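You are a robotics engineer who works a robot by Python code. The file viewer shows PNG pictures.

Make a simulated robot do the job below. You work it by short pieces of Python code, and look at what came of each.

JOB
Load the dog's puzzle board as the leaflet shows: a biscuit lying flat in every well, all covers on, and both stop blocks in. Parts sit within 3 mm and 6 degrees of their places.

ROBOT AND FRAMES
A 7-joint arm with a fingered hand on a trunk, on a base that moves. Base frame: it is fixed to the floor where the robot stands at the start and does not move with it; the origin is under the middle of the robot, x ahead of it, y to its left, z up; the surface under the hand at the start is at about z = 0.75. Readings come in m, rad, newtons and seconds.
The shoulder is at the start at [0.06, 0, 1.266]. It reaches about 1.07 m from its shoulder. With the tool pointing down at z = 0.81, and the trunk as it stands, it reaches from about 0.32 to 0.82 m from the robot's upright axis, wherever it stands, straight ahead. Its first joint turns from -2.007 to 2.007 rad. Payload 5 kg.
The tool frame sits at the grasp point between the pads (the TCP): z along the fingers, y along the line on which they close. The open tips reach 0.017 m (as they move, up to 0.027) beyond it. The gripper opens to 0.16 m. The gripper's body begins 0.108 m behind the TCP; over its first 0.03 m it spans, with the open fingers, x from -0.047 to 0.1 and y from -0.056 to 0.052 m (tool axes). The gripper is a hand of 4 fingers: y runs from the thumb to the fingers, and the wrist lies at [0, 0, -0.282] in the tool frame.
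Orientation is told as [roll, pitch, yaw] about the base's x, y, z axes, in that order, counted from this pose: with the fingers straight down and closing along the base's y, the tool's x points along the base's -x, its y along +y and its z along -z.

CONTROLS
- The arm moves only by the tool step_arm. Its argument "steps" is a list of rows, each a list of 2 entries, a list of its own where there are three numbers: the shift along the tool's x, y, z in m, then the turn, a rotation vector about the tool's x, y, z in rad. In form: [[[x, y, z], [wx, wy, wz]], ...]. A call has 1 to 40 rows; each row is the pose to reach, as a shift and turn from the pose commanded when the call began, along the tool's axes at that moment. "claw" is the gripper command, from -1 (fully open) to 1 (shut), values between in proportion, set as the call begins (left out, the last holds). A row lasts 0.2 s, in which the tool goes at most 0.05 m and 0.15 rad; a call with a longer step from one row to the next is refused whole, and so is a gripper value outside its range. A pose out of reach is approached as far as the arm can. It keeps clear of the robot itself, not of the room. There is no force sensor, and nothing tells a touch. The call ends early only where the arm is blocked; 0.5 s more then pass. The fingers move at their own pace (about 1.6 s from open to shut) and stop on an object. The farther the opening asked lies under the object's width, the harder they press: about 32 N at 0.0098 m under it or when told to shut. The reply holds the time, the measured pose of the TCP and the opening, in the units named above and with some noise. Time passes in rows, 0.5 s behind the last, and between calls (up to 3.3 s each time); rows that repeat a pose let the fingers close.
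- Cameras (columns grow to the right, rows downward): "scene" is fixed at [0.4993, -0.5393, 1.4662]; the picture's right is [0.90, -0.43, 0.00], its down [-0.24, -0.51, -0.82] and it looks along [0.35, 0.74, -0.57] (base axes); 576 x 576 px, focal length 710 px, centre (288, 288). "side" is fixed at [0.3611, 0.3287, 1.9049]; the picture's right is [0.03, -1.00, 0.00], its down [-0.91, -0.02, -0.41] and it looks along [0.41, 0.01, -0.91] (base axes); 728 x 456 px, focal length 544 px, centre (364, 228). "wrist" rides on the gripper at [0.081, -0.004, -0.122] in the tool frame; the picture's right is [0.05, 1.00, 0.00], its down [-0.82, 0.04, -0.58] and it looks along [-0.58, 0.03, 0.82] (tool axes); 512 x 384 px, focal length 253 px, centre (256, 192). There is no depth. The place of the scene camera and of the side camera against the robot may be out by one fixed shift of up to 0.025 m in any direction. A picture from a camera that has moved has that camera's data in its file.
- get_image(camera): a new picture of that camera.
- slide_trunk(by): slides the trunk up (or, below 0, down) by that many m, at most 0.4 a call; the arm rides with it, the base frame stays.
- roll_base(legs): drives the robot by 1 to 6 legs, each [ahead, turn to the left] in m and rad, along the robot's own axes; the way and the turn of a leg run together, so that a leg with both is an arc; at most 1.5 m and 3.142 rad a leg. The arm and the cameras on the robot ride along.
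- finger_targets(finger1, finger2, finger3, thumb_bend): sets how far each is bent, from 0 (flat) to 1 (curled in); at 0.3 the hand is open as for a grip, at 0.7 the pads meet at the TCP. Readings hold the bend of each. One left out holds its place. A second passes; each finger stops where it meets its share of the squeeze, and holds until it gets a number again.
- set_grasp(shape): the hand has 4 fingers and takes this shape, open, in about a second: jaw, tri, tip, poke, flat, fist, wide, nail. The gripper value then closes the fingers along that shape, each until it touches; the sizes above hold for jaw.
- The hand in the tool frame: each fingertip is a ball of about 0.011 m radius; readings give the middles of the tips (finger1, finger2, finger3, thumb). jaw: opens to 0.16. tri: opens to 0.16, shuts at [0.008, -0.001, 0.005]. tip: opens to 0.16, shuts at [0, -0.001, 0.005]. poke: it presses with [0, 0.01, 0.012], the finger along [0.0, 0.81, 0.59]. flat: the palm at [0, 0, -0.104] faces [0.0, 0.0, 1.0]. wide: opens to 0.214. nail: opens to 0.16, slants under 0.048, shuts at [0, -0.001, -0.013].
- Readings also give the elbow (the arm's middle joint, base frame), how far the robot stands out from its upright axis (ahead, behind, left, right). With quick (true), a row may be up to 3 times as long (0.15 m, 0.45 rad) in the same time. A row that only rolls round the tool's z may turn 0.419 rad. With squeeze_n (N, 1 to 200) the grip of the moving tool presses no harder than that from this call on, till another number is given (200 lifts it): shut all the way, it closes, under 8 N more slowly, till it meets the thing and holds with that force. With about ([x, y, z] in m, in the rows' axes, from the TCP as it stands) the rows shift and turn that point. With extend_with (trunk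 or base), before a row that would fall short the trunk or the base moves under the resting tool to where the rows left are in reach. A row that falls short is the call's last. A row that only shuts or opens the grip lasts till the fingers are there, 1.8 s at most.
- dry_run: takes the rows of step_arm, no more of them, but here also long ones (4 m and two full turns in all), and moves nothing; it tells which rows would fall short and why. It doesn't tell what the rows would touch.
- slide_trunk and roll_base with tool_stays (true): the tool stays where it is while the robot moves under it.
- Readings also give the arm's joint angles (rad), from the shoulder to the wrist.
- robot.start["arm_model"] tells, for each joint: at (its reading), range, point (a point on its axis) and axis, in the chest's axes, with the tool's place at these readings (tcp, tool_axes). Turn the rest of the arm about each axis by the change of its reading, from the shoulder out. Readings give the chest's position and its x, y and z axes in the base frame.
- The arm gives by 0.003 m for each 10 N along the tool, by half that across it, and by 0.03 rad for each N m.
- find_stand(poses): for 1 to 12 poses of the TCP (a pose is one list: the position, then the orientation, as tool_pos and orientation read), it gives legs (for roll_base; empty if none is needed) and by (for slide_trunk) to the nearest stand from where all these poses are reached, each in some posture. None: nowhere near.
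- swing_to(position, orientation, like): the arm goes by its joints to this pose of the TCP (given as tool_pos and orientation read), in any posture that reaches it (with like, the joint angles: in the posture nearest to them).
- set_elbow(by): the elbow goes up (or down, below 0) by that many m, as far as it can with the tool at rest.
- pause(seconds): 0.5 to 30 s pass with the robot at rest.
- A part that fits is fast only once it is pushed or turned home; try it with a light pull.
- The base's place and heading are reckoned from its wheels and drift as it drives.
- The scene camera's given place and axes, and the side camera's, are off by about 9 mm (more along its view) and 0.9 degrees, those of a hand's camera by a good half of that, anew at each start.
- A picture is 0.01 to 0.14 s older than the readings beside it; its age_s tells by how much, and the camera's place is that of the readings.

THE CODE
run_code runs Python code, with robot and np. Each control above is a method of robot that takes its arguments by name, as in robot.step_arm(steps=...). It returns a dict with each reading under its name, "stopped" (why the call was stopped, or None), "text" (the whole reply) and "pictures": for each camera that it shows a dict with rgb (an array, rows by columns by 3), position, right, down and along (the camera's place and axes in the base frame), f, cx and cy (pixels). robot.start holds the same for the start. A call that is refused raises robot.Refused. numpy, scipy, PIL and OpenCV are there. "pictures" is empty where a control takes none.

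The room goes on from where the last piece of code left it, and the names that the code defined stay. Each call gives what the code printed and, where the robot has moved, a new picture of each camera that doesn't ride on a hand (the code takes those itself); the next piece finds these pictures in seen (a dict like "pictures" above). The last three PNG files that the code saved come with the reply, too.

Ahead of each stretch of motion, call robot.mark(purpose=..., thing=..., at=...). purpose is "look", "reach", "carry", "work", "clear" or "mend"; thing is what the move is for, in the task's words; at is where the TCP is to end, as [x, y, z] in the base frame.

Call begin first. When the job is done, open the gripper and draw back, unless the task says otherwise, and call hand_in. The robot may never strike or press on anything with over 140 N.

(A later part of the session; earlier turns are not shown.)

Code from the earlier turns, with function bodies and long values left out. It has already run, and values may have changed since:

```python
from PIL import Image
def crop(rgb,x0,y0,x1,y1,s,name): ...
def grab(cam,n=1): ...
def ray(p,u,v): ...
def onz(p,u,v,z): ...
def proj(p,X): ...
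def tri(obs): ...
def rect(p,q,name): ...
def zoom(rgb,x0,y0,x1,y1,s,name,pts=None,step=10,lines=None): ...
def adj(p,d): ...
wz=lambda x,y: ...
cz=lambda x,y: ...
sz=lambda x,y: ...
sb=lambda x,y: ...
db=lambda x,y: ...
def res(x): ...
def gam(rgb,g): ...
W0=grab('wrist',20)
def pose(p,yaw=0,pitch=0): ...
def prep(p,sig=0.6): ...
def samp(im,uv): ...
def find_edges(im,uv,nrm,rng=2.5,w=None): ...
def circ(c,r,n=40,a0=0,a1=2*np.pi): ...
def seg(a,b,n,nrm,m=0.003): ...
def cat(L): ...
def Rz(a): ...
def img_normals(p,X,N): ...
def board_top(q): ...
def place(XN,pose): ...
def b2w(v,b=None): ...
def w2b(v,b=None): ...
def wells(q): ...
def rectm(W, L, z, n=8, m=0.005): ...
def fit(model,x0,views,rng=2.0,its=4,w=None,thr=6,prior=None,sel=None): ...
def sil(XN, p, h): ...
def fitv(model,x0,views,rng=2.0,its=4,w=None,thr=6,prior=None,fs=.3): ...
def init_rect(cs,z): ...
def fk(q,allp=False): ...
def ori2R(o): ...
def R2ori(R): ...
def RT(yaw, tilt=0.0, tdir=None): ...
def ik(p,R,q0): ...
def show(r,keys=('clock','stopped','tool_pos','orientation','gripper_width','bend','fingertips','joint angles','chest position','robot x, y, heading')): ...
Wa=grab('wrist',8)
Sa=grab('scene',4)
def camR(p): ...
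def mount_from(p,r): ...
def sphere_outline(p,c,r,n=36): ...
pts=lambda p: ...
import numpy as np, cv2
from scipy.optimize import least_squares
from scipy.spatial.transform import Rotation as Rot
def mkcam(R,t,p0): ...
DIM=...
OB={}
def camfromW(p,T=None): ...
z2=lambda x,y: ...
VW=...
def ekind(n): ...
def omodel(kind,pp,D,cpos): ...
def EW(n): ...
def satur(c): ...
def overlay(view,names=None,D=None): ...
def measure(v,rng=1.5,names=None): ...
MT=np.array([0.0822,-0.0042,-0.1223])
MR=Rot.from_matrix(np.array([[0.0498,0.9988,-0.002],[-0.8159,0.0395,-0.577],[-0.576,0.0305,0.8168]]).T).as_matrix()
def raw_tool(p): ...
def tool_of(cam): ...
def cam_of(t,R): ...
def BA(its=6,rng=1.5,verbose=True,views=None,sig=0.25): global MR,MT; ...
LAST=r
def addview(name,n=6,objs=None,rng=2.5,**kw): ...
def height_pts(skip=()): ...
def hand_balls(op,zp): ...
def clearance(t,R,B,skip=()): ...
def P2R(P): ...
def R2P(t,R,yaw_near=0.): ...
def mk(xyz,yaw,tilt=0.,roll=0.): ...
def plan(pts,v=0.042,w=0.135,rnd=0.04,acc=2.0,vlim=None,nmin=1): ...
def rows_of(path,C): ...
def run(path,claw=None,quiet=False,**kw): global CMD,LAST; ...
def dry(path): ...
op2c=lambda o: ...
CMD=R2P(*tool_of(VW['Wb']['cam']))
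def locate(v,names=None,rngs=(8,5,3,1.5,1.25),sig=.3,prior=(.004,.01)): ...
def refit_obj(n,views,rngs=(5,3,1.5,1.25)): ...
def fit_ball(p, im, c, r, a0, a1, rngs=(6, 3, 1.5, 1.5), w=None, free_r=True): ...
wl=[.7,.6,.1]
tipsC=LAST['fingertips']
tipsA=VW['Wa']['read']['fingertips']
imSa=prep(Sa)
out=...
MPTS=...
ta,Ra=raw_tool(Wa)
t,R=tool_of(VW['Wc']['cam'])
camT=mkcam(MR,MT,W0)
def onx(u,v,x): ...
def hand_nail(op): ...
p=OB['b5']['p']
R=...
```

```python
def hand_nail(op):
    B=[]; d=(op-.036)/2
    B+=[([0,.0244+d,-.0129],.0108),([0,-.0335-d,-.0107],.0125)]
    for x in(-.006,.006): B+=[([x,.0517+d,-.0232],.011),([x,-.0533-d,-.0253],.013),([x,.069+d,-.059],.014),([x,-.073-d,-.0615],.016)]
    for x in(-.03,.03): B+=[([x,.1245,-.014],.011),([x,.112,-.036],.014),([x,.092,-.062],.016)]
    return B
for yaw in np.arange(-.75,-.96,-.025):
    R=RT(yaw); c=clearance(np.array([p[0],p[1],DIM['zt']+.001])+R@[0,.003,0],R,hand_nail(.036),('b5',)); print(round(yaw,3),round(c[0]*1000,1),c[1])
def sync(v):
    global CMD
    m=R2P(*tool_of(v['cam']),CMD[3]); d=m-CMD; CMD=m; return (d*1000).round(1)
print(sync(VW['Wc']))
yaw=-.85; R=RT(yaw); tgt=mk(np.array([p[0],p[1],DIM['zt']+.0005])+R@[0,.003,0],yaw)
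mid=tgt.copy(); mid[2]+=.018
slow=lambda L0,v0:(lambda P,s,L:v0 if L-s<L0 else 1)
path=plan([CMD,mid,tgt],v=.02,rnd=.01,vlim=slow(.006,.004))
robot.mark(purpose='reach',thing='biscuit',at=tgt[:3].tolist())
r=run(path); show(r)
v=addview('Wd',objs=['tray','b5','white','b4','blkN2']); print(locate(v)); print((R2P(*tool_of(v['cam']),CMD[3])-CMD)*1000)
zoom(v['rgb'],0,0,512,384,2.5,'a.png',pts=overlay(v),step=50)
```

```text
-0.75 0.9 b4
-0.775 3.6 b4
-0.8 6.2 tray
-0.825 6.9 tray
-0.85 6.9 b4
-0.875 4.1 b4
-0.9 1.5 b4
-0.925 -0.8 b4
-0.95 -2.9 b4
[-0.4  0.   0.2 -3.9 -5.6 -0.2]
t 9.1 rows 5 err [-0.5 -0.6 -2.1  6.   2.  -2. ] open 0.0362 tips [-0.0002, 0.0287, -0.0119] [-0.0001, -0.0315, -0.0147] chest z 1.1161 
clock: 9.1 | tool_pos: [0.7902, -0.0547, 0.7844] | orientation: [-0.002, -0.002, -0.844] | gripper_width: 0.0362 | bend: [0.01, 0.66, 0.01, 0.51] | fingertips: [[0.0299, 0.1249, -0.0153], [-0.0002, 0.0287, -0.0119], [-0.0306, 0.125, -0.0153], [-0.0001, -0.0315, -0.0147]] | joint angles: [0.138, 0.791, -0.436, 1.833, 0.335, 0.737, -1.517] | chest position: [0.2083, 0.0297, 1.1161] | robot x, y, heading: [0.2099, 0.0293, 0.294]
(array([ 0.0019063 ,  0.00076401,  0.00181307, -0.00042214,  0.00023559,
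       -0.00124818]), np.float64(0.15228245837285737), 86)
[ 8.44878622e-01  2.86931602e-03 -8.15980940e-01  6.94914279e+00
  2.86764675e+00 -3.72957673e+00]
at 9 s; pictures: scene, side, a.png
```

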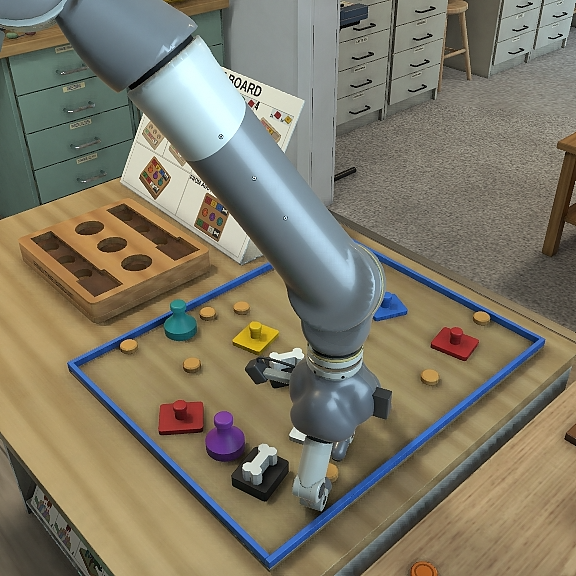

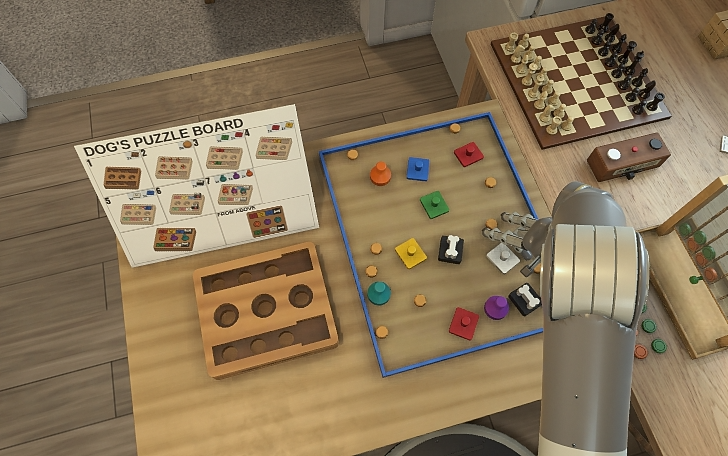

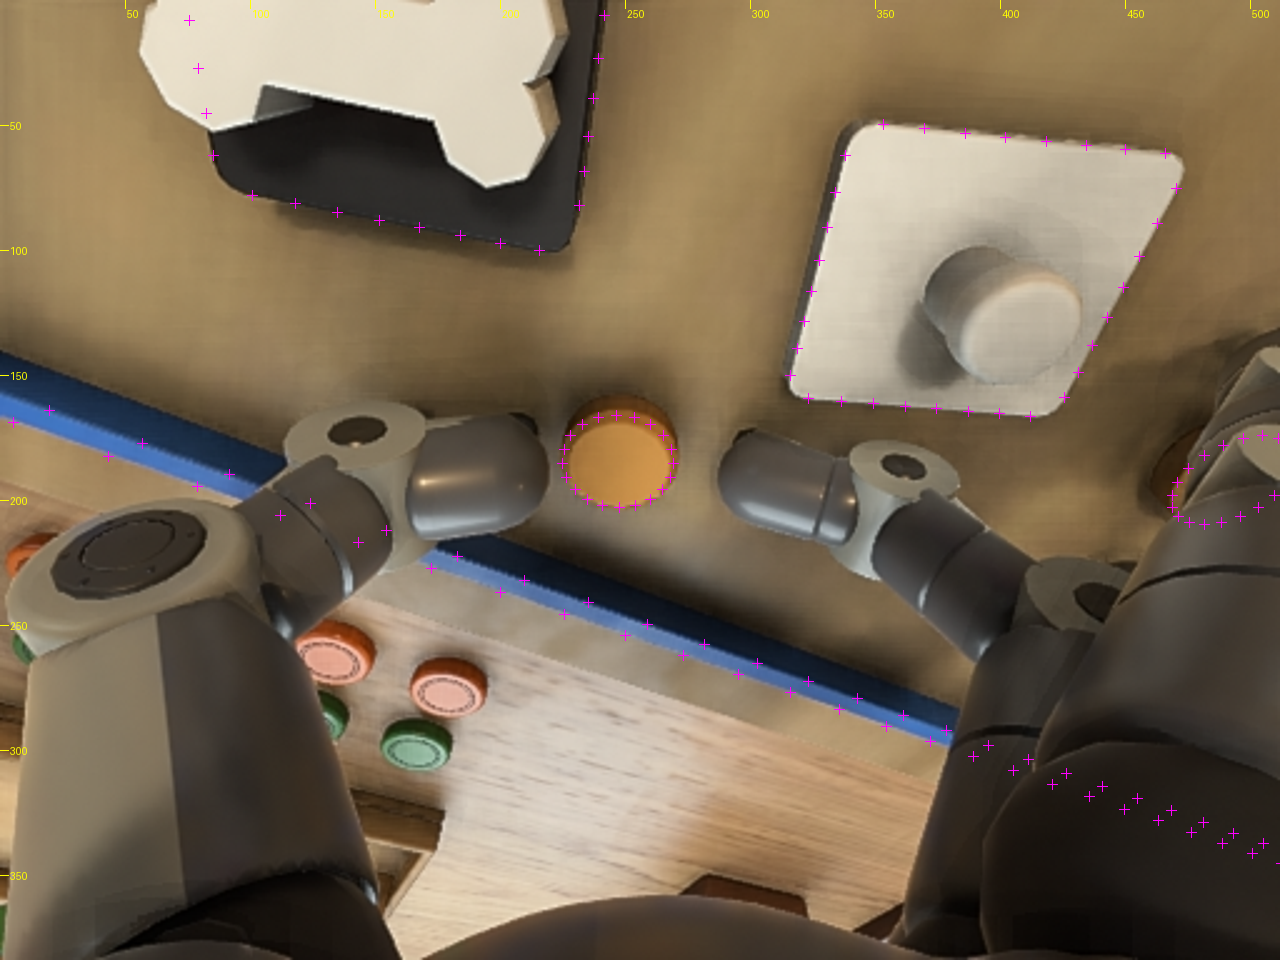

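```python
robot.mark(purpose='reach',thing='biscuit',at=CMD[:3].tolist())
r=run([CMD],claw=1,squeeze_n=5); show(r)
v=addview('We',objs=['tray','white','blkN2']); print(locate(v)); print((R2P(*tool_of(v['cam']),CMD[3])-CMD)*1000)
zoom(v['rgb'],130,110,400,260,5,'a.png',pts=overlay(v,['b5']),step=20)
```

```text
t 10.6 rows 1 err [ 2.3 -0.7  2.2  8.   4.   5. ] open 0.0202 tips [-0.0002, 0.0197, -0.012] [0.0003, -0.0237, -0.0139] chest z 1.1162 
clock: 10.6 | tool_pos: [0.793, -0.0548, 0.7887] | orientation: [0.005, -0.004, -0.842] | gripper_width: 0.0202 | bend: [0.1, 0.71, 0.1, 0.55] | fingertips: [[0.0299, 0.115, -0.0073], [-0.0002, 0.0197, -0.012], [-0.0301, 0.1148, -0.0065], [0.0003, -0.0237, -0.0139]] | joint angles: [0.143, 0.784, -0.433, 1.836, 0.34, 0.731, -1.522] | chest position: [0.208, 0.0298, 1.1162] | robot x, y, heading: [0.2099, 0.0293, 0.294]
(array([-0.0002557 ,  0.00065895,  0.00047504,  0.0013822 ,  0.00589603,
       -0.00420514]), np.float64(0.1440488704045178), 69)
[ 0.79706845  0.09100454  0.45062372  4.95570369  0.07846057 -0.79685168]
at 11 s; pictures: scene, side, a.png
```

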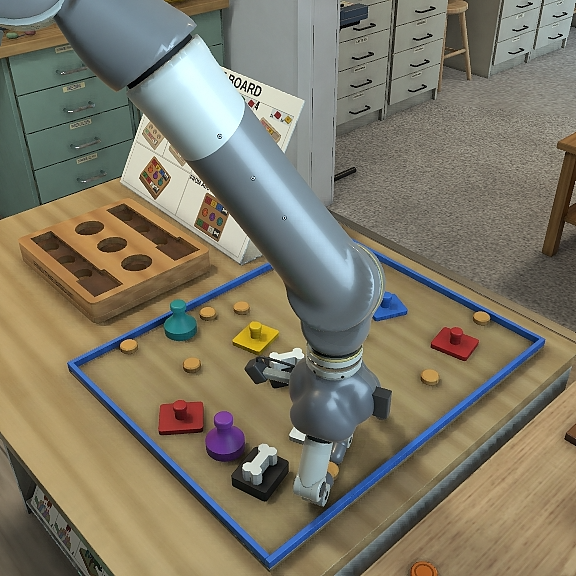

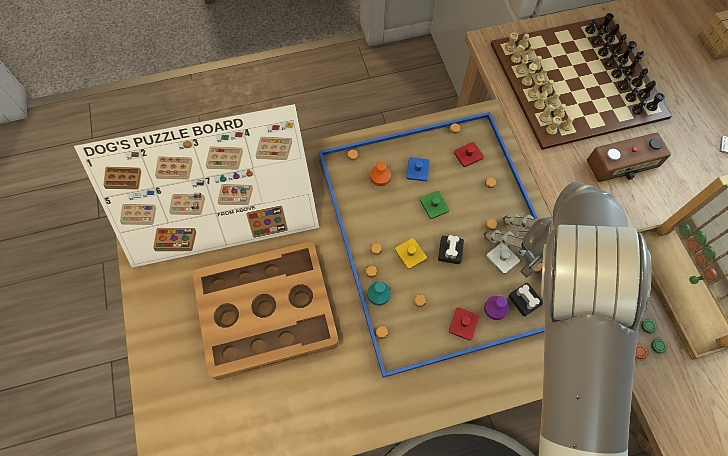

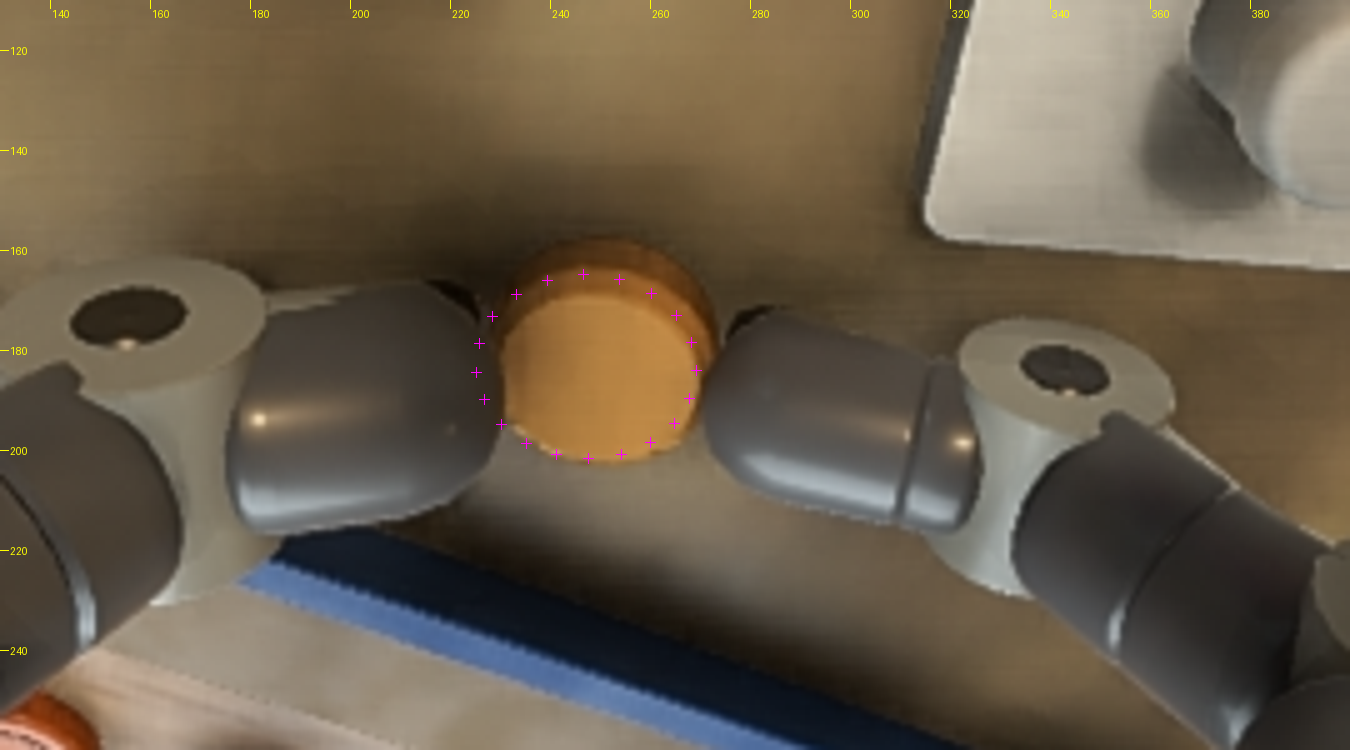

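```python
tgt=CMD.copy(); tgt[2]+=.06
robot.mark(purpose='carry',thing='biscuit',at=tgt[:3].tolist())
path=np.array([CMD+[0,0,dz_,0,0,0] for dz_ in(.006,.014,.022,.034,.05,.06)])
r=run(path); show(r)
v=addview('Wf',objs=['tray','white','blkN2','b4']); print(locate(v)); print((R2P(*tool_of(v['cam']),CMD[3])-CMD)*1000)
zoom(v['rgb'],0,0,512,384,2.5,'a.png',pts=overlay(v),step=50)
```

```text
t 12.2 rows 6 err [ 0.3  1.  -1.   6.   2.  -1. ] open 0.0175 tips [0.0, 0.0169, -0.0119] [0.0003, -0.0237, -0.0139] chest z 1.1154 
clock: 12.2 | tool_pos: [0.791, -0.0531, 0.8455] | orientation: [-0.001, -0.002, -0.844] | gripper_width: 0.0175 | bend: [0.21, 0.72, 0.22, 0.55] | fingertips: [[0.0308, 0.1017, 0.002], [0.0, 0.0169, -0.0119], [-0.0304, 0.1015, 0.0022], [0.0003, -0.0237, -0.0139]] | joint angles: [0.084, 0.682, -0.506, 1.845, 0.246, 0.855, -1.504] | chest position: [0.2083, 0.0297, 1.1154] | robot x, y, heading: [0.2099, 0.0293, 0.294]
(array([-0.00133909,  0.00113422, -0.00041658, -0.00120502, -0.0050476 ,
        0.00050078]), np.float64(0.14203932460969432), 84)
[ 0.36591747  0.67737041 -1.11181074  9.01294966  6.91840904  0.69948699]
at 12 s; pictures: scene, side, a.png
```

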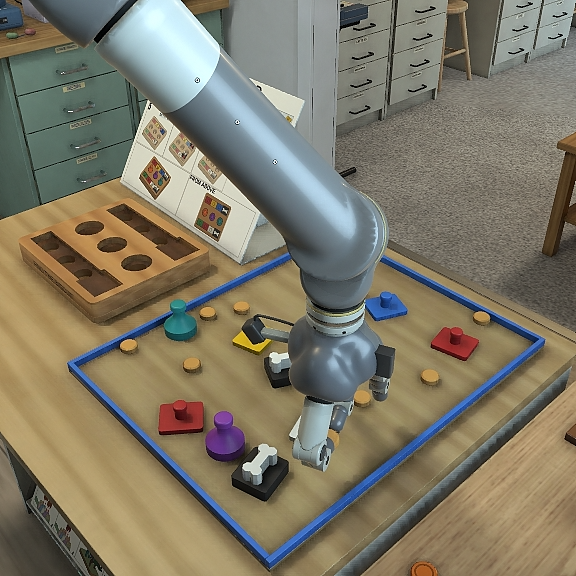

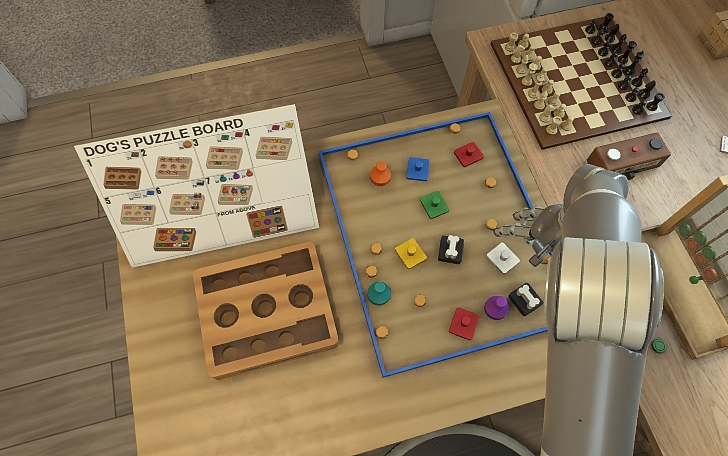

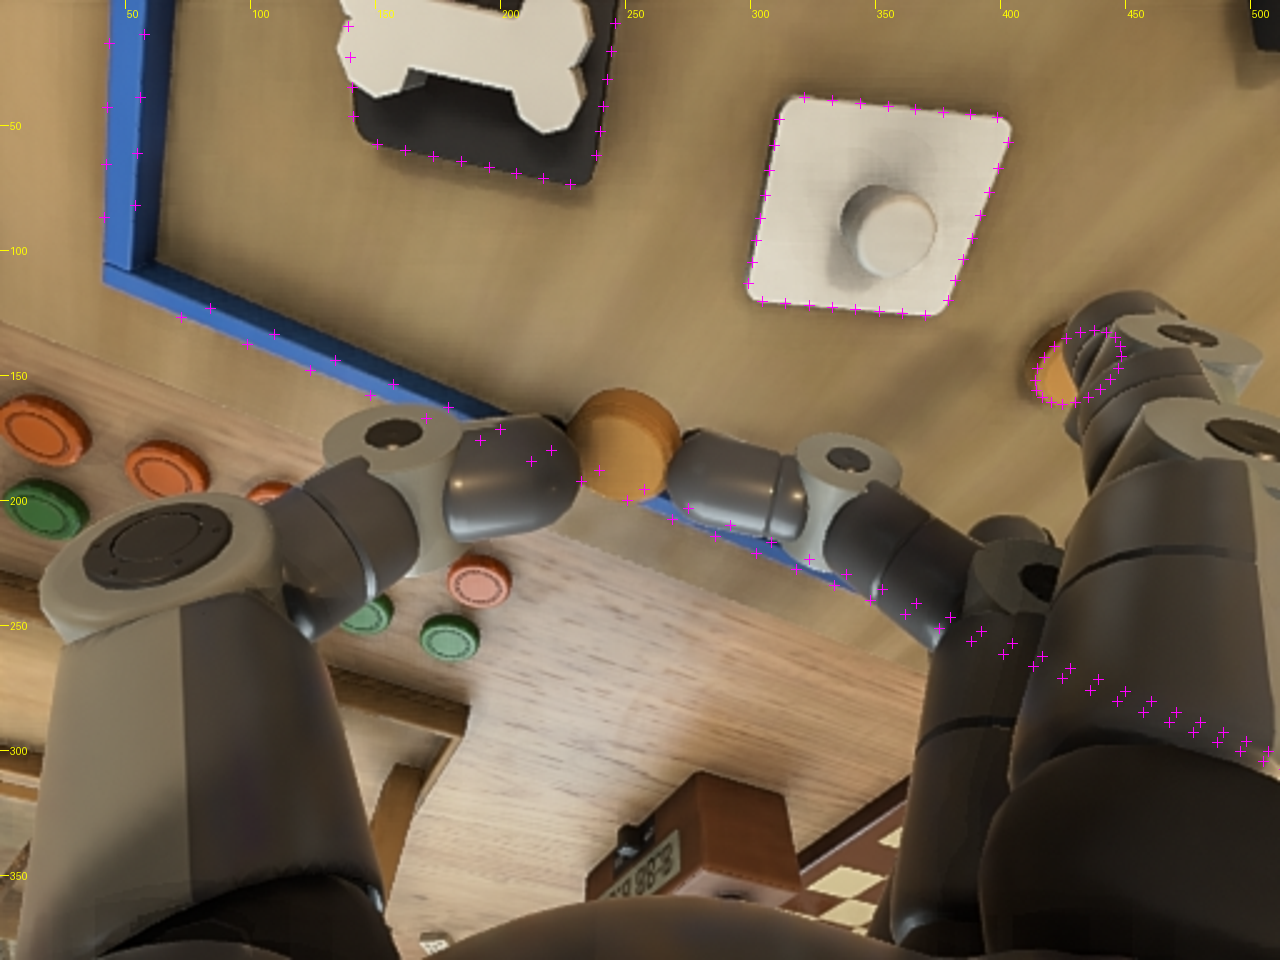

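```python
camT=mkcam(MR,MT,W0)
def bis_lines(c,rx=0,ry=0,cam=None,R_=None):
    # c: centre of the biscuit in the tool frame; its top faces -z
    cam=cam or camT; Rb=Rot.from_euler('xy',[rx,ry]).as_matrix(); L=[]
    for r_,h in((.0113,-.0042),(.0128,-.0028),(.0128,.003)):
        X=circ([0,0,h],r_,48)[0]; X=np.vstack([X,X[:1]]); L.append(proj(cam,X@Rb.T+c))
    return L
ims=[]
for k in('Wd','We','Wf'):
    vv=VW[k]; t,R=tool_of(vv['cam']); c=R.T@(np.r_[OB['b5']['p'][:2],DIM['zt']+.0045]-t); print(c)
    ims.append(zoom(gam(vv['rgb'],.8),205,145,295,215,6,None,step=10)); 
    ims.append(zoom(gam(vv['rgb'],.8),205,145,295,215,6,None,step=10,lines=bis_lines(c if k=='Wd' else np.array([0,-.002,-.003]))))
def tile(ims,nc,name):
    w,h=ims[0].size; nr=(len(ims)+nc-1)//nc; T=Image.new('RGB',(w*nc,h*nr))
    for i,m in enumerate(ims): T.paste(m,((i%nc)*w,(i//nc)*h))
    T.save(name)
tile(ims,2,'a.png')
Sf=grab('scene',4); zoom(Sf['rgb'],280,370,410,490,8,'b.png')
```

```text
[ 0.00056689 -0.00365063 -0.00480404]
[ 0.00047553 -0.0036594  -0.0035465 ]
[ 0.0001459  -0.00376261  0.05488587]
at 12 s; pictures: a.png, b.png
```

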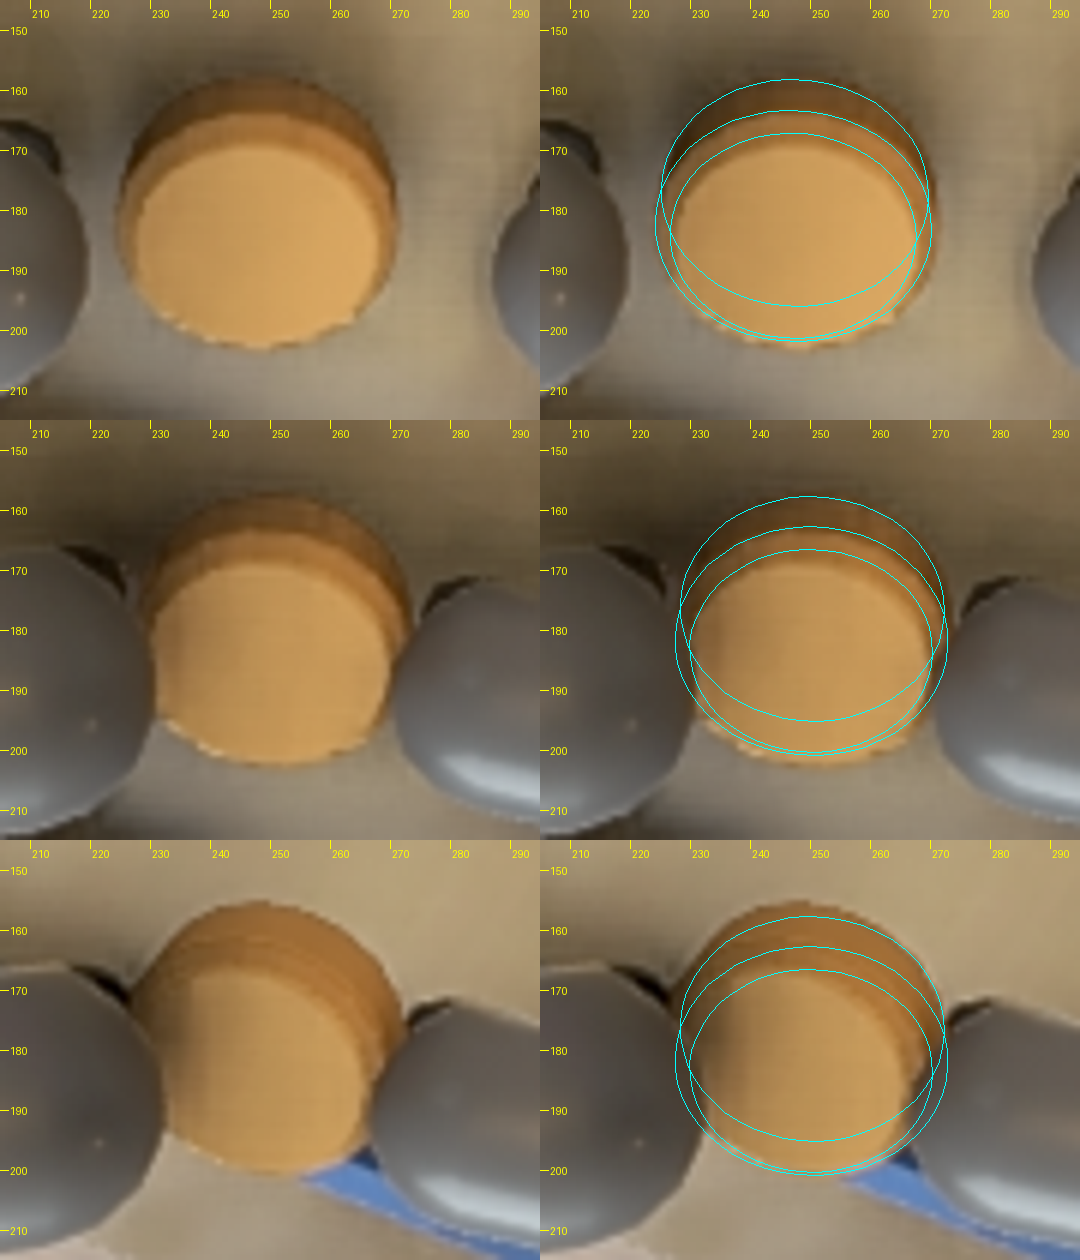

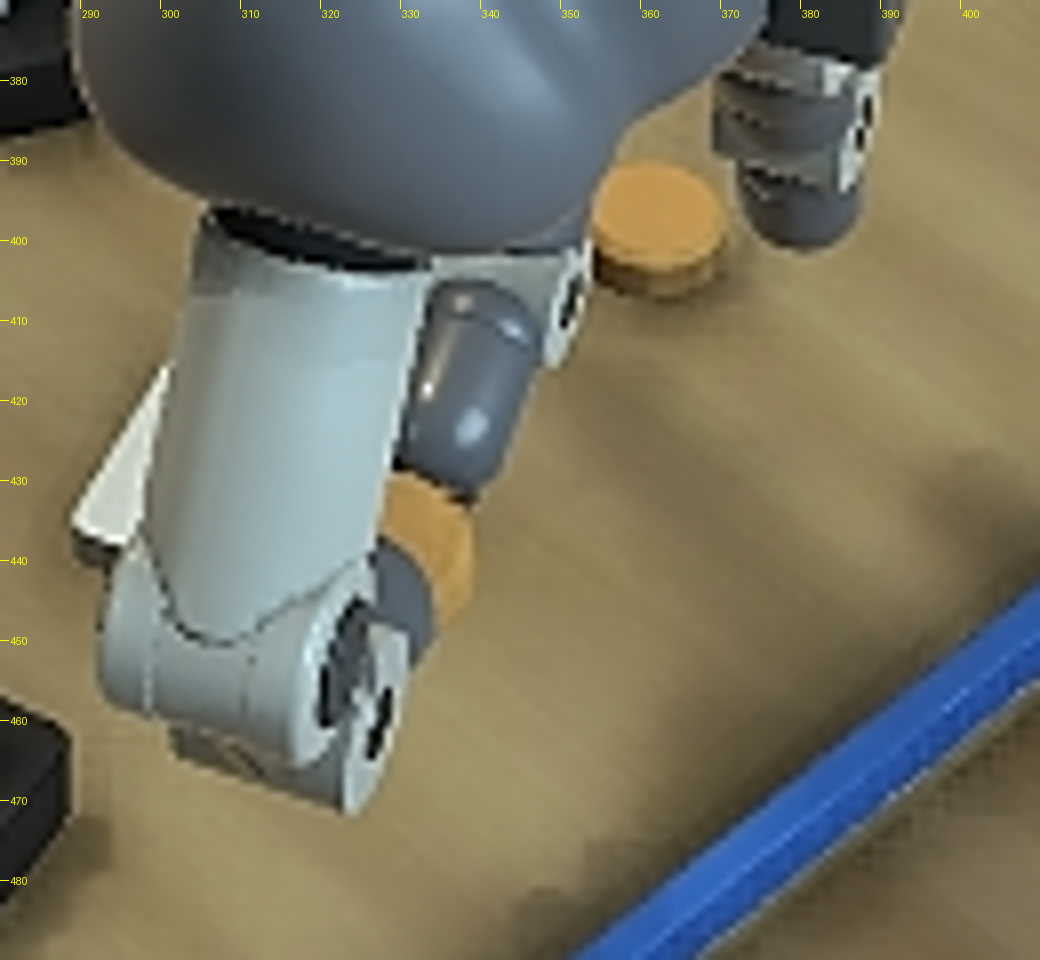

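```python
for k in('Wd','We','Wf'): VW[k]['objs']=[o for o in VW[k]['objs'] if o!='b5' or k=='Wd']
OB['b5']['gone']=True
def BP(): p=OB['board']['p']; return np.array([p[0],p[1],DIM['zt']+DIM['BH'],p[2]])
WY=[0.0872,0.0293,-0.0286]
def well(n):
    i=int(n[1]); return np.array({'n':[-DIM['co'],WY[i],0],'f':[DIM['co'],WY[i],0],'m':[0,(1-i)*DIM['sp'],0]}[n[0]])
print(sync(VW['Wf']))
yaw=BP()[3]; R=RT(yaw); off=np.array([0,-.0035,0])
tgt=mk(b2w(well('n0')+[0,0,.04],BP())-R@off,yaw)
a=CMD.copy(); a[2]=.905; a[:2]+=(tgt-CMD)[:2]*.06; a[3]+=.06; b=tgt.copy(); b[2]=.905; b[:2]-=(tgt-CMD)[:2]*.1;b[3]-=.1
path=plan([CMD,a,b,tgt],rnd=.05); print(len(path),dry(path))
robot.mark(purpose='carry',thing='biscuit',at=tgt[:3].tolist())
r=run(path,claw=op2c(.010)); show(r)
v=addview('Wg',objs=['board','tray']); print(locate(v)); print((R2P(*tool_of(v['cam']),CMD[3])-CMD)*1000)
zoom(v['rgb'],0,0,512,384,2.5,'a.png',pts=overlay(v),step=50)
```

```text
[ 0.4  0.7 -1.1  9.   6.9  0.7]
19 every row is in reach
fingertips at the last pose, as now bent (base frame): [[0.523, 0.686, 0.862], [0.576, 0.613, 0.876], [0.58, 0.702, 0.862], [0.587, 0.574, 0.878]]
t 17.1 rows 19 err [ 6.7  0.6  0.5 -7.4 -3.   2. ] open 0.0172 tips [0.0, 0.0169, -0.0119] [0.0003, -0.0237, -0.0139] chest z 1.1159 
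clock: 17.1 | tool_pos: [0.5822, 0.5961, 0.8624] | orientation: [0.002, 0.003, 0.289] | gripper_width: 0.0172 | bend: [0.22, 0.72, 0.23, 0.55] | fingertips: [[0.0301, 0.1015, 0.0017], [0.0, 0.0169, -0.0119], [-0.0299, 0.1002, 0.0019], [0.0003, -0.0237, -0.0139]] | joint angles: [-0.862, 0.794, -0.166, 1.461, -0.129, 1.051, -1.199] | chest position: [0.2091, 0.0299, 1.1159] | robot x, y, heading: [0.2099, 0.0293, 0.294]
(array([-0.00189199,  0.00213374, -0.00113518,  0.00910997,  0.00038654,
       -0.00762167]), np.float64(0.14184147333344432), 176)
[  6.68077142   2.98778829  -0.06692735 -10.64058053   2.28465482
   7.41294593]
at 17 s; pictures: scene, side, a.png
```

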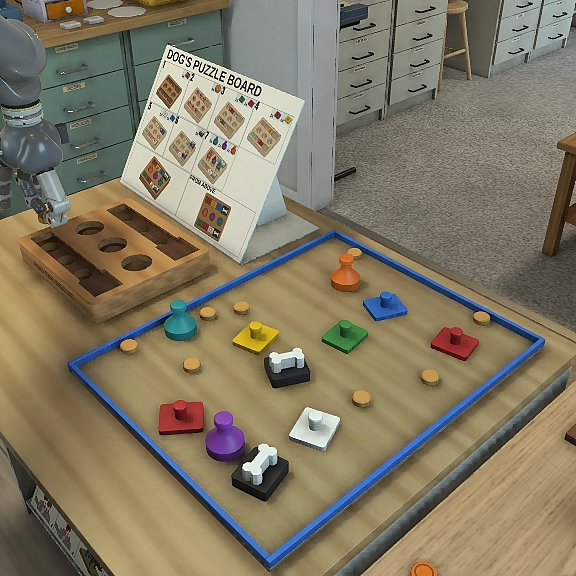

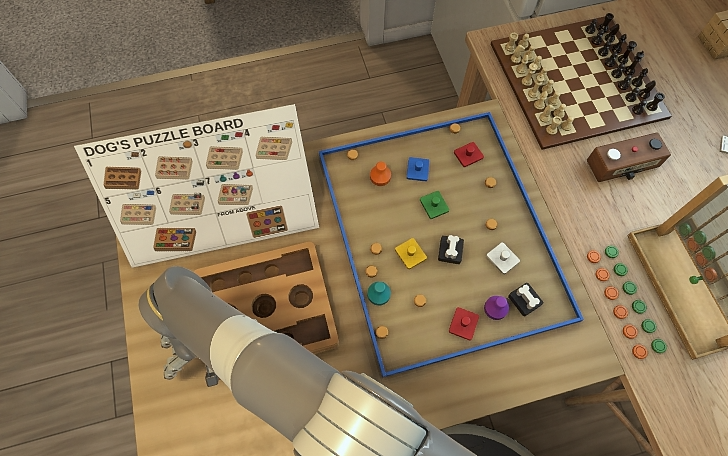

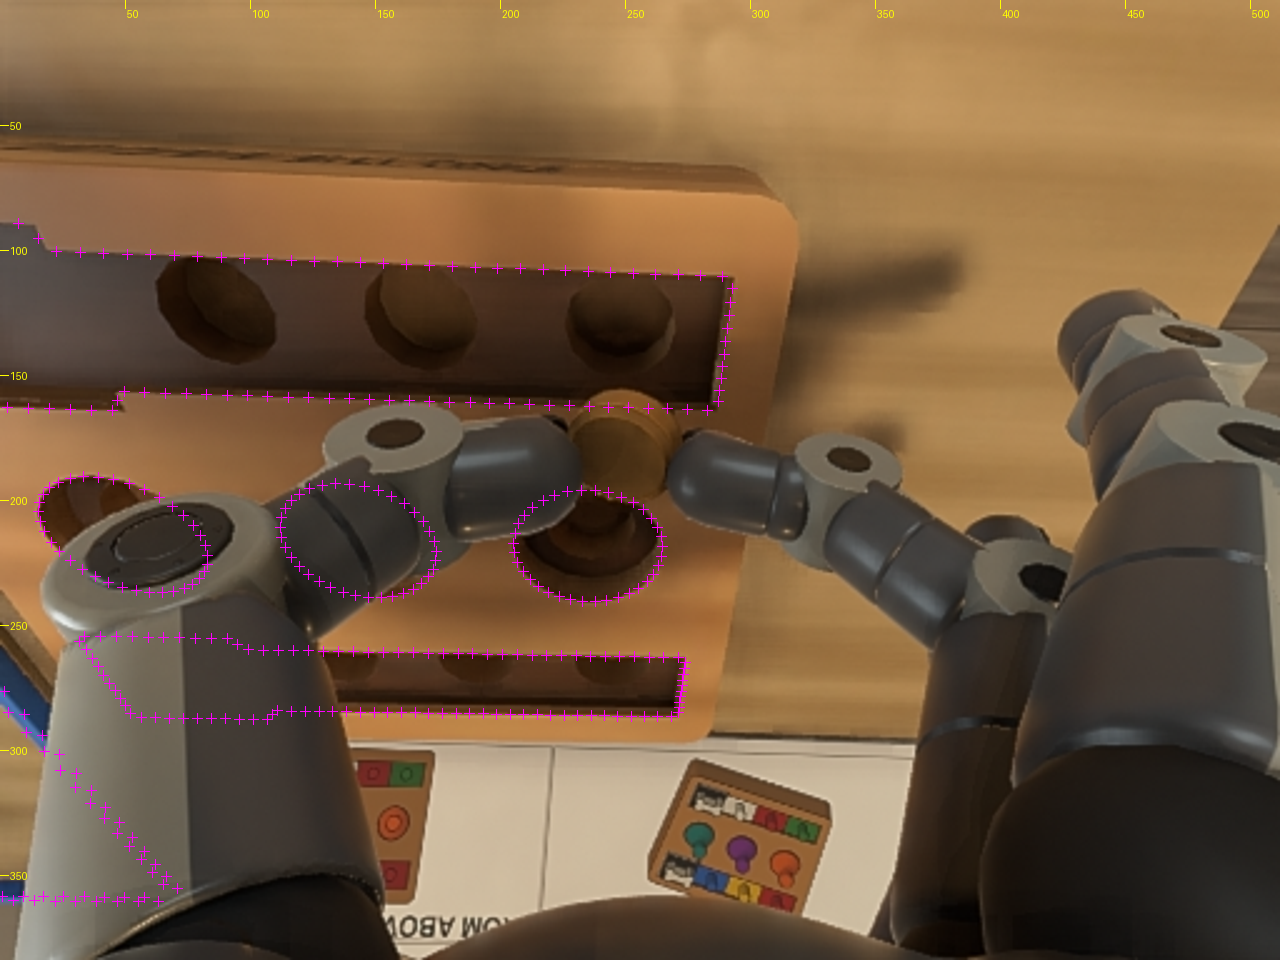

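```python
def polymask(polys,s=2.5,dil=5):
    m=np.zeros((384,512),np.uint8)
    for P_ in polys: cv2.fillPoly(m,[np.int32(np.array(P_)/s)],1)
    return cv2.dilate(m,np.ones((dil,dil),np.uint8))>0
BASEM=[[(0,960),(40,600),(45,560),(100,510),(200,490),(280,510),(330,640),(385,880),(430,940),(560,900),(750,900),(900,940),(925,740),(950,600),(1030,570),(1060,420),(1060,330),(1120,285),(1190,300),(1280,370),(1280,960)]]
NAILM=polymask(BASEM+[[(250,500),(320,450),(340,410),(430,400),(560,410),(590,385),(660,385),(690,425),(800,440),(860,425),(905,460),(910,500),(980,510),(1050,510),(1050,620),(930,660),(830,580),(700,535),(620,505),(540,540),(440,560),(320,650)]])
VW['Wg']['mask']=NAILM; VW['Wf']['mask']=NAILM; VW['Wg']['objs']=['board']
VW['We']['sp']=.002; VW['We']['sr']=.005
BA(6,1.5)
v=VW['Wg']; cam=v['cam']
def fitwell(v,c0,r0=.016,rng=3):
    def model(x,p): return place(circ([x[0],x[1],x[2]],x[3],48),BP())
    return fitv(model,np.r_[c0[:2],c0[2],r0],[(v['cam'],v['im'])],rng=rng,thr=1.2,prior=lambda y:np.array([(y[2]-c0[2])*1e5]))
L=[]
for n in('n0','n1','n2'):
    x,e,k=fitwell(v,well(n)+[0,0,-.013]); print(n,(x*1000).round(1),round(e,2),k); L.append(proj(cam,place(circ(x[:3],x[3],24),BP())[0]))
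    L.append(proj(cam,place(circ(x[:3]-[0,0,.011],x[3],24),BP())[0])[:12])
zoom(gam(v['rgb'],.6),0,70,310,250,5,'a.png',pts=np.vstack(L),step=20)
```

```text
edge {'S0': 0.1, 'D0': 0.1, 'Wa': 0.14, 'W0': 0.17, 'Wb': 0.13, 'Wc': 0.1, 'Wd': 0.1, 'We': 0.08, 'Wf': 0.1, 'Wg': 0.13}
{'sW': 50.3, 'sL': 58.0, 'sH': 6.9, 'kH': 26.3, 'kR': 8.8, 'bW': 50.0, 'bL': 56.0, 'bH': 15.4, 'cR': 24.6, 'cH': 14.3, 'ckH': 52.6, 'ckR': 11.5, 'iR': 12.2, 'iH': 9.0, 'zt': 786.7, 'tW': 550.4, 'tL': 439.6, 'tw': 6.7, 'tH': 11.6, 'rs': 25.6, 'sp': 78.0, 'co': 76.0, 'hn': 19.8, 'hw': 26.1, 'y0': -117.2, 'y1': 116.3, 'yw': -57.7, 'BH': 36.0} zt sd 0.61
mount [-3.8  1.  -2.9] [-3.4 -1.6  0.7] sd [0.3 0.4 0.5 0.9 0.9 1.4]
Wa [ 0.5 -0.3 -0.5 -1.9  0.2  1.3]
W0 [0.2 1.1 0.9 0.9 0.2 4.7]
Wb [-0.1 -0.1 -0.2 -0.9 -0.5  0.9]
Wc [-0.3 -0.1  0.7  0.1  0.9 -0.4]
Wd [ 1.8  0.1  1.9 -0.5  0.7  1. ]
We [-1.   0.1  0.1 -0.9  2.5  0.8]
Wf [-0.7  0.3 -0.1  0.  -0.1  1.1]
Wg [-0.4  0.5 -0.8  5.3  0.1 -5. ]
n0 [-75.9  87.1 -13.   16. ] 0.23 42
n1 [-76.   29.1 -13.   15.9] 0.22 46
n2 [-75.9 -28.8 -13.   15.9] 0.2 47
at 17 s; pictures: a.png
```

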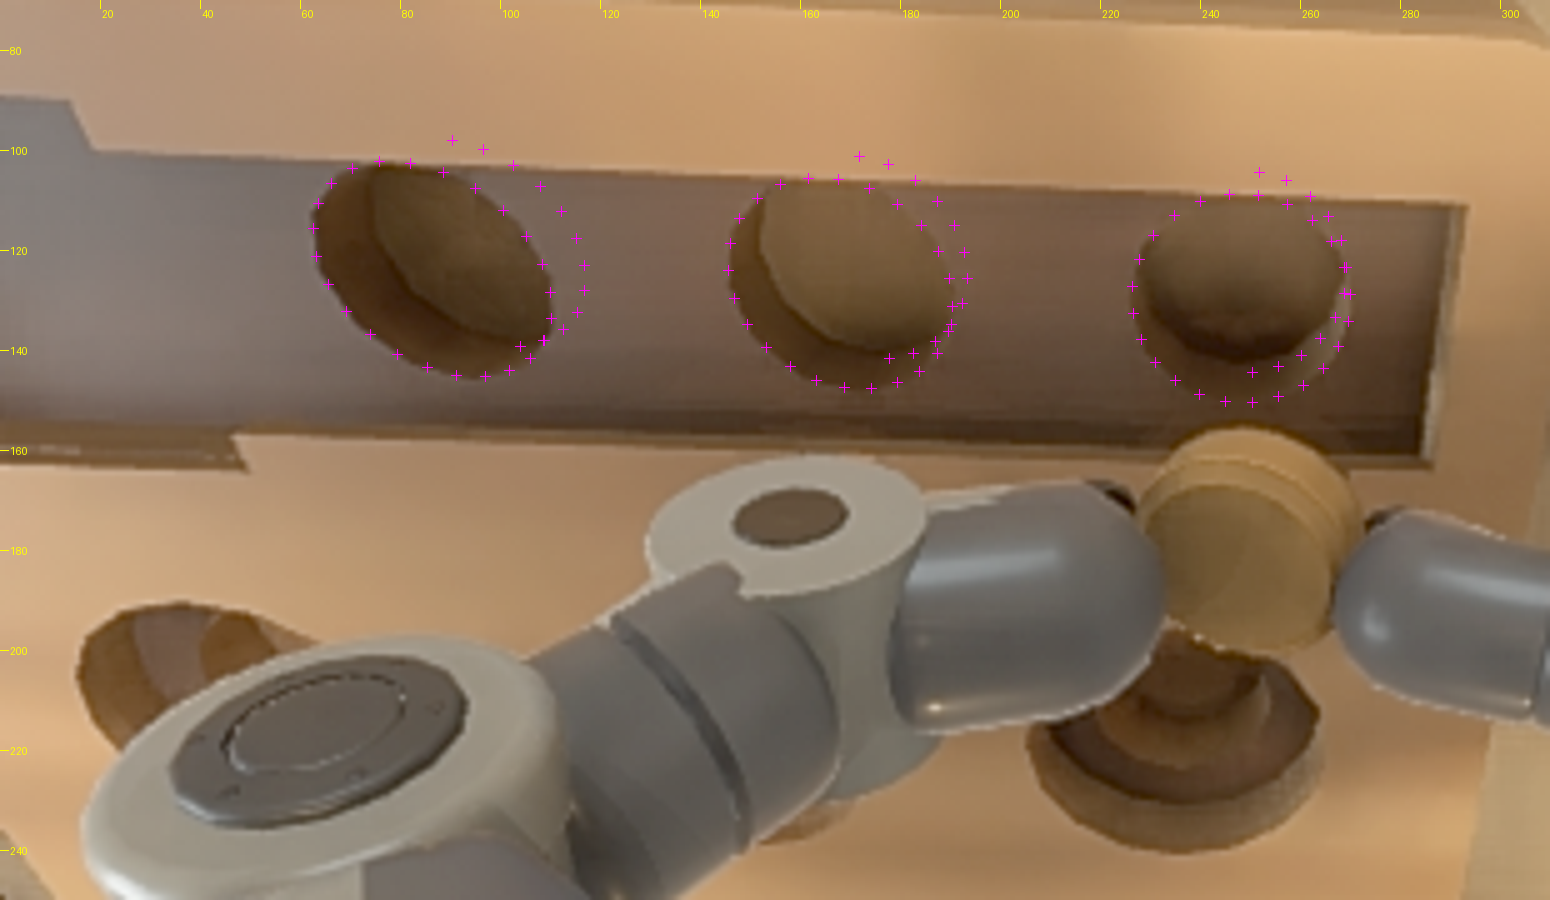

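```python
for k,v_ in VW.items():
    if 'raw' in v_ and k!='W0': v_['sr']=.004; v_['sp']=max(v_.get('sp',0),.001)
BA(4,1.25)
# put the tracked command back into the true commanded frame
def resync(v,wo=0.35):
    # position follows the measurement; the turn only in part, as it is reached to 9 mrad only
    global CMD
    m=R2P(*tool_of(v['cam']),CMD[3]); d=m-CMD; CMD=CMD+np.r_[d[:3],wo*d[3:]]; return (d*1000).round(1)
print(resync(VW['Wg'],.8))
yaw=BP()[3]; R=RT(yaw); off=np.array([0.0003,-.0037,0])
tgt=mk(b2w(well('n0')+[0,0,.001],BP())-R@off,yaw); mid=tgt.copy(); mid[2]+=.015
path=plan([CMD,mid,tgt],v=.02,rnd=.01,vlim=slow(.004,.005))
robot.mark(purpose='carry',thing='biscuit',at=tgt[:3].tolist())
r=run(path)
v=addview('Wh',objs=['board'],mask=NAILM,sr=.004); print(locate(v)); t,R=tool_of(v['cam']); print(((R2P(t,R,CMD[3])-CMD)*1000).round(1)); print('biscuit in board',(w2b(t+R@off,BP())*1000).round(1))
zoom(gam(v['rgb'],.7),0,70,400,280,3.8,'a.png',pts=overlay(v),step=20)
```

```text
edge {'S0': 0.1, 'D0': 0.1, 'Wa': 0.14, 'W0': 0.17, 'Wb': 0.13, 'Wc': 0.11, 'Wd': 0.1, 'We': 0.08, 'Wf': 0.08, 'Wg': 0.12}
{'sW': 50.3, 'sL': 58.0, 'sH': 6.9, 'kH': 26.3, 'kR': 8.8, 'bW': 50.1, 'bL': 56.0, 'bH': 15.4, 'cR': 24.6, 'cH': 14.3, 'ckH': 52.6, 'ckR': 11.5, 'iR': 12.2, 'iH': 9.0, 'zt': 786.7, 'tW': 550.6, 'tL': 439.7, 'tw': 6.7, 'tH': 11.6, 'rs': 25.6, 'sp': 78.0, 'co': 76.0, 'hn': 19.8, 'hw': 26.1, 'y0': -117.3, 'y1': 116.2, 'yw': -57.7, 'BH': 35.9} zt sd 0.67
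mount [-3.8  1.  -2.9] [-2.5 -1.4 -0.4] sd [0.4 0.5 0.5 1.6 1.7 1.9]
Wa [ 0.5 -0.1 -0.2 -2.1  0.4  0.6]
W0 [0.1 1.  1.1 1.5 0.1 4. ]
Wb [-0.1  0.  -0.1 -1.1 -0.6  0.2]
Wc [-0.2 -0.1  0.8  0.6  0.8 -1.3]
Wd [ 1.9  0.1  1.9 -0.6  0.2  0.6]
We [-0.9  0.1  0.1 -0.8  1.3  0.5]
Wf [-0.6  0.4 -0.1  0.7 -0.6  0.9]
Wg [-0.4  0.5 -0.7  8.4  0.6 -6.6]
[ 8.   0.8  0.1 -9.6  1.9  6.8]
t 18.3 rows 4 err [-2.3 -0.3  1.1  2.6 -5.  -1. ] open 0.0172 tips [0.0, 0.0169, -0.0119] [0.0003, -0.0237, -0.0139] chest z 1.1162 
(array([ 0.00132016,  0.00081758,  0.00047136,  0.00055776, -0.00143078,
        0.00131411]), np.float64(0.10099621714070253), 143)
[-0.2 -0.9  1.   5.1 -0.9 -2.2]
biscuit in board [-76.5  86.4   2. ]
at 18 s; pictures: scene, side, a.png
```

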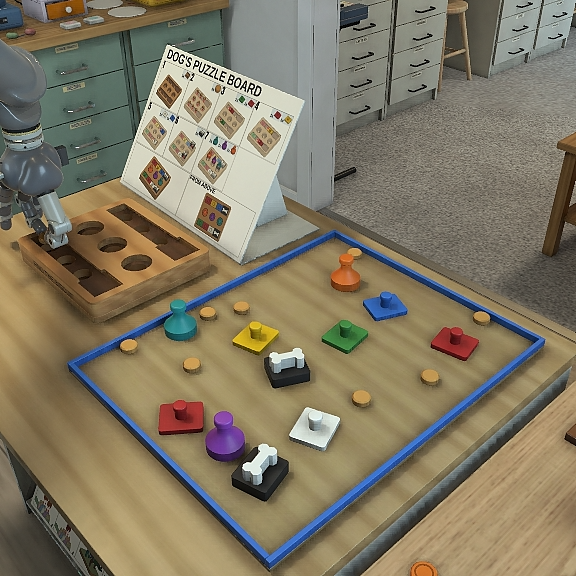

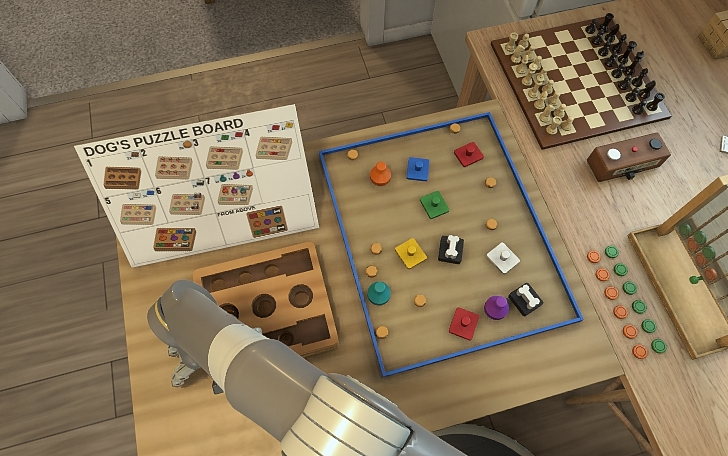

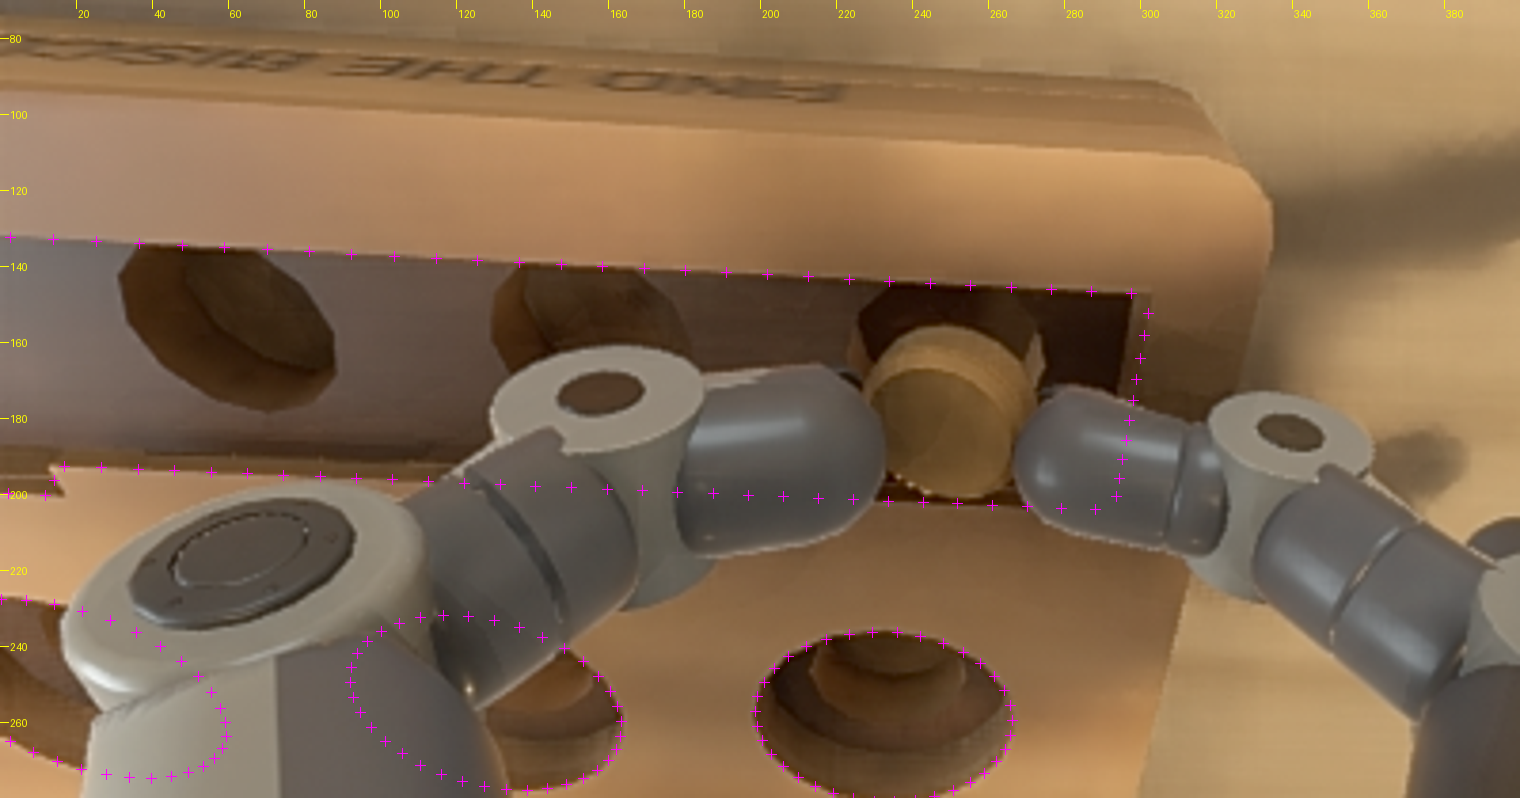

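```python
robot.mark(purpose='clear',thing='biscuit',at=CMD[:3].tolist())
r=run([CMD],claw=op2c(.034)); show(r)
v=addview('Wi',objs=['board'],mask=NAILM,sr=.004); print(locate(v)); t,R=tool_of(v['cam']); print(((R2P(t,R,CMD[3])-CMD)*1000).round(1))
zoom(gam(v['rgb'],.6),100,90,400,280,5,'a.png',step=20)
```

```text
t 19.7 rows 1 err [-1.1 -1.3  2.1  2.6 -5.  -1. ] open 0.0341 tips [0.0007, 0.027, -0.0121] [0.0006, -0.0301, -0.0138] chest z 1.1161 
clock: 19.7 | tool_pos: [0.5756, 0.5928, 0.8257] | orientation: [-0.001, 0.005, 0.298] | gripper_width: 0.0341 | bend: [0.03, 0.67, 0.03, 0.5] | fingertips: [[0.0306, 0.1228, -0.0143], [0.0007, 0.027, -0.0121], [-0.0296, 0.1226, -0.0124], [0.0006, -0.0301, -0.0138]] | joint angles: [-0.878, 0.841, -0.173, 1.491, -0.079, 0.965, -1.192] | chest position: [0.2089, 0.0301, 1.1161] | robot x, y, heading: [0.2099, 0.0293, 0.294]
(array([ 0.0009837 ,  0.00077676,  0.00045512,  0.00038014, -0.0008596 ,
        0.00120024]), np.float64(0.11321216461275266), 139)
[-0.6 -1.   1.5  5.2 -0.9 -1.2]
at 20 s; pictures: scene, side, a.png
```

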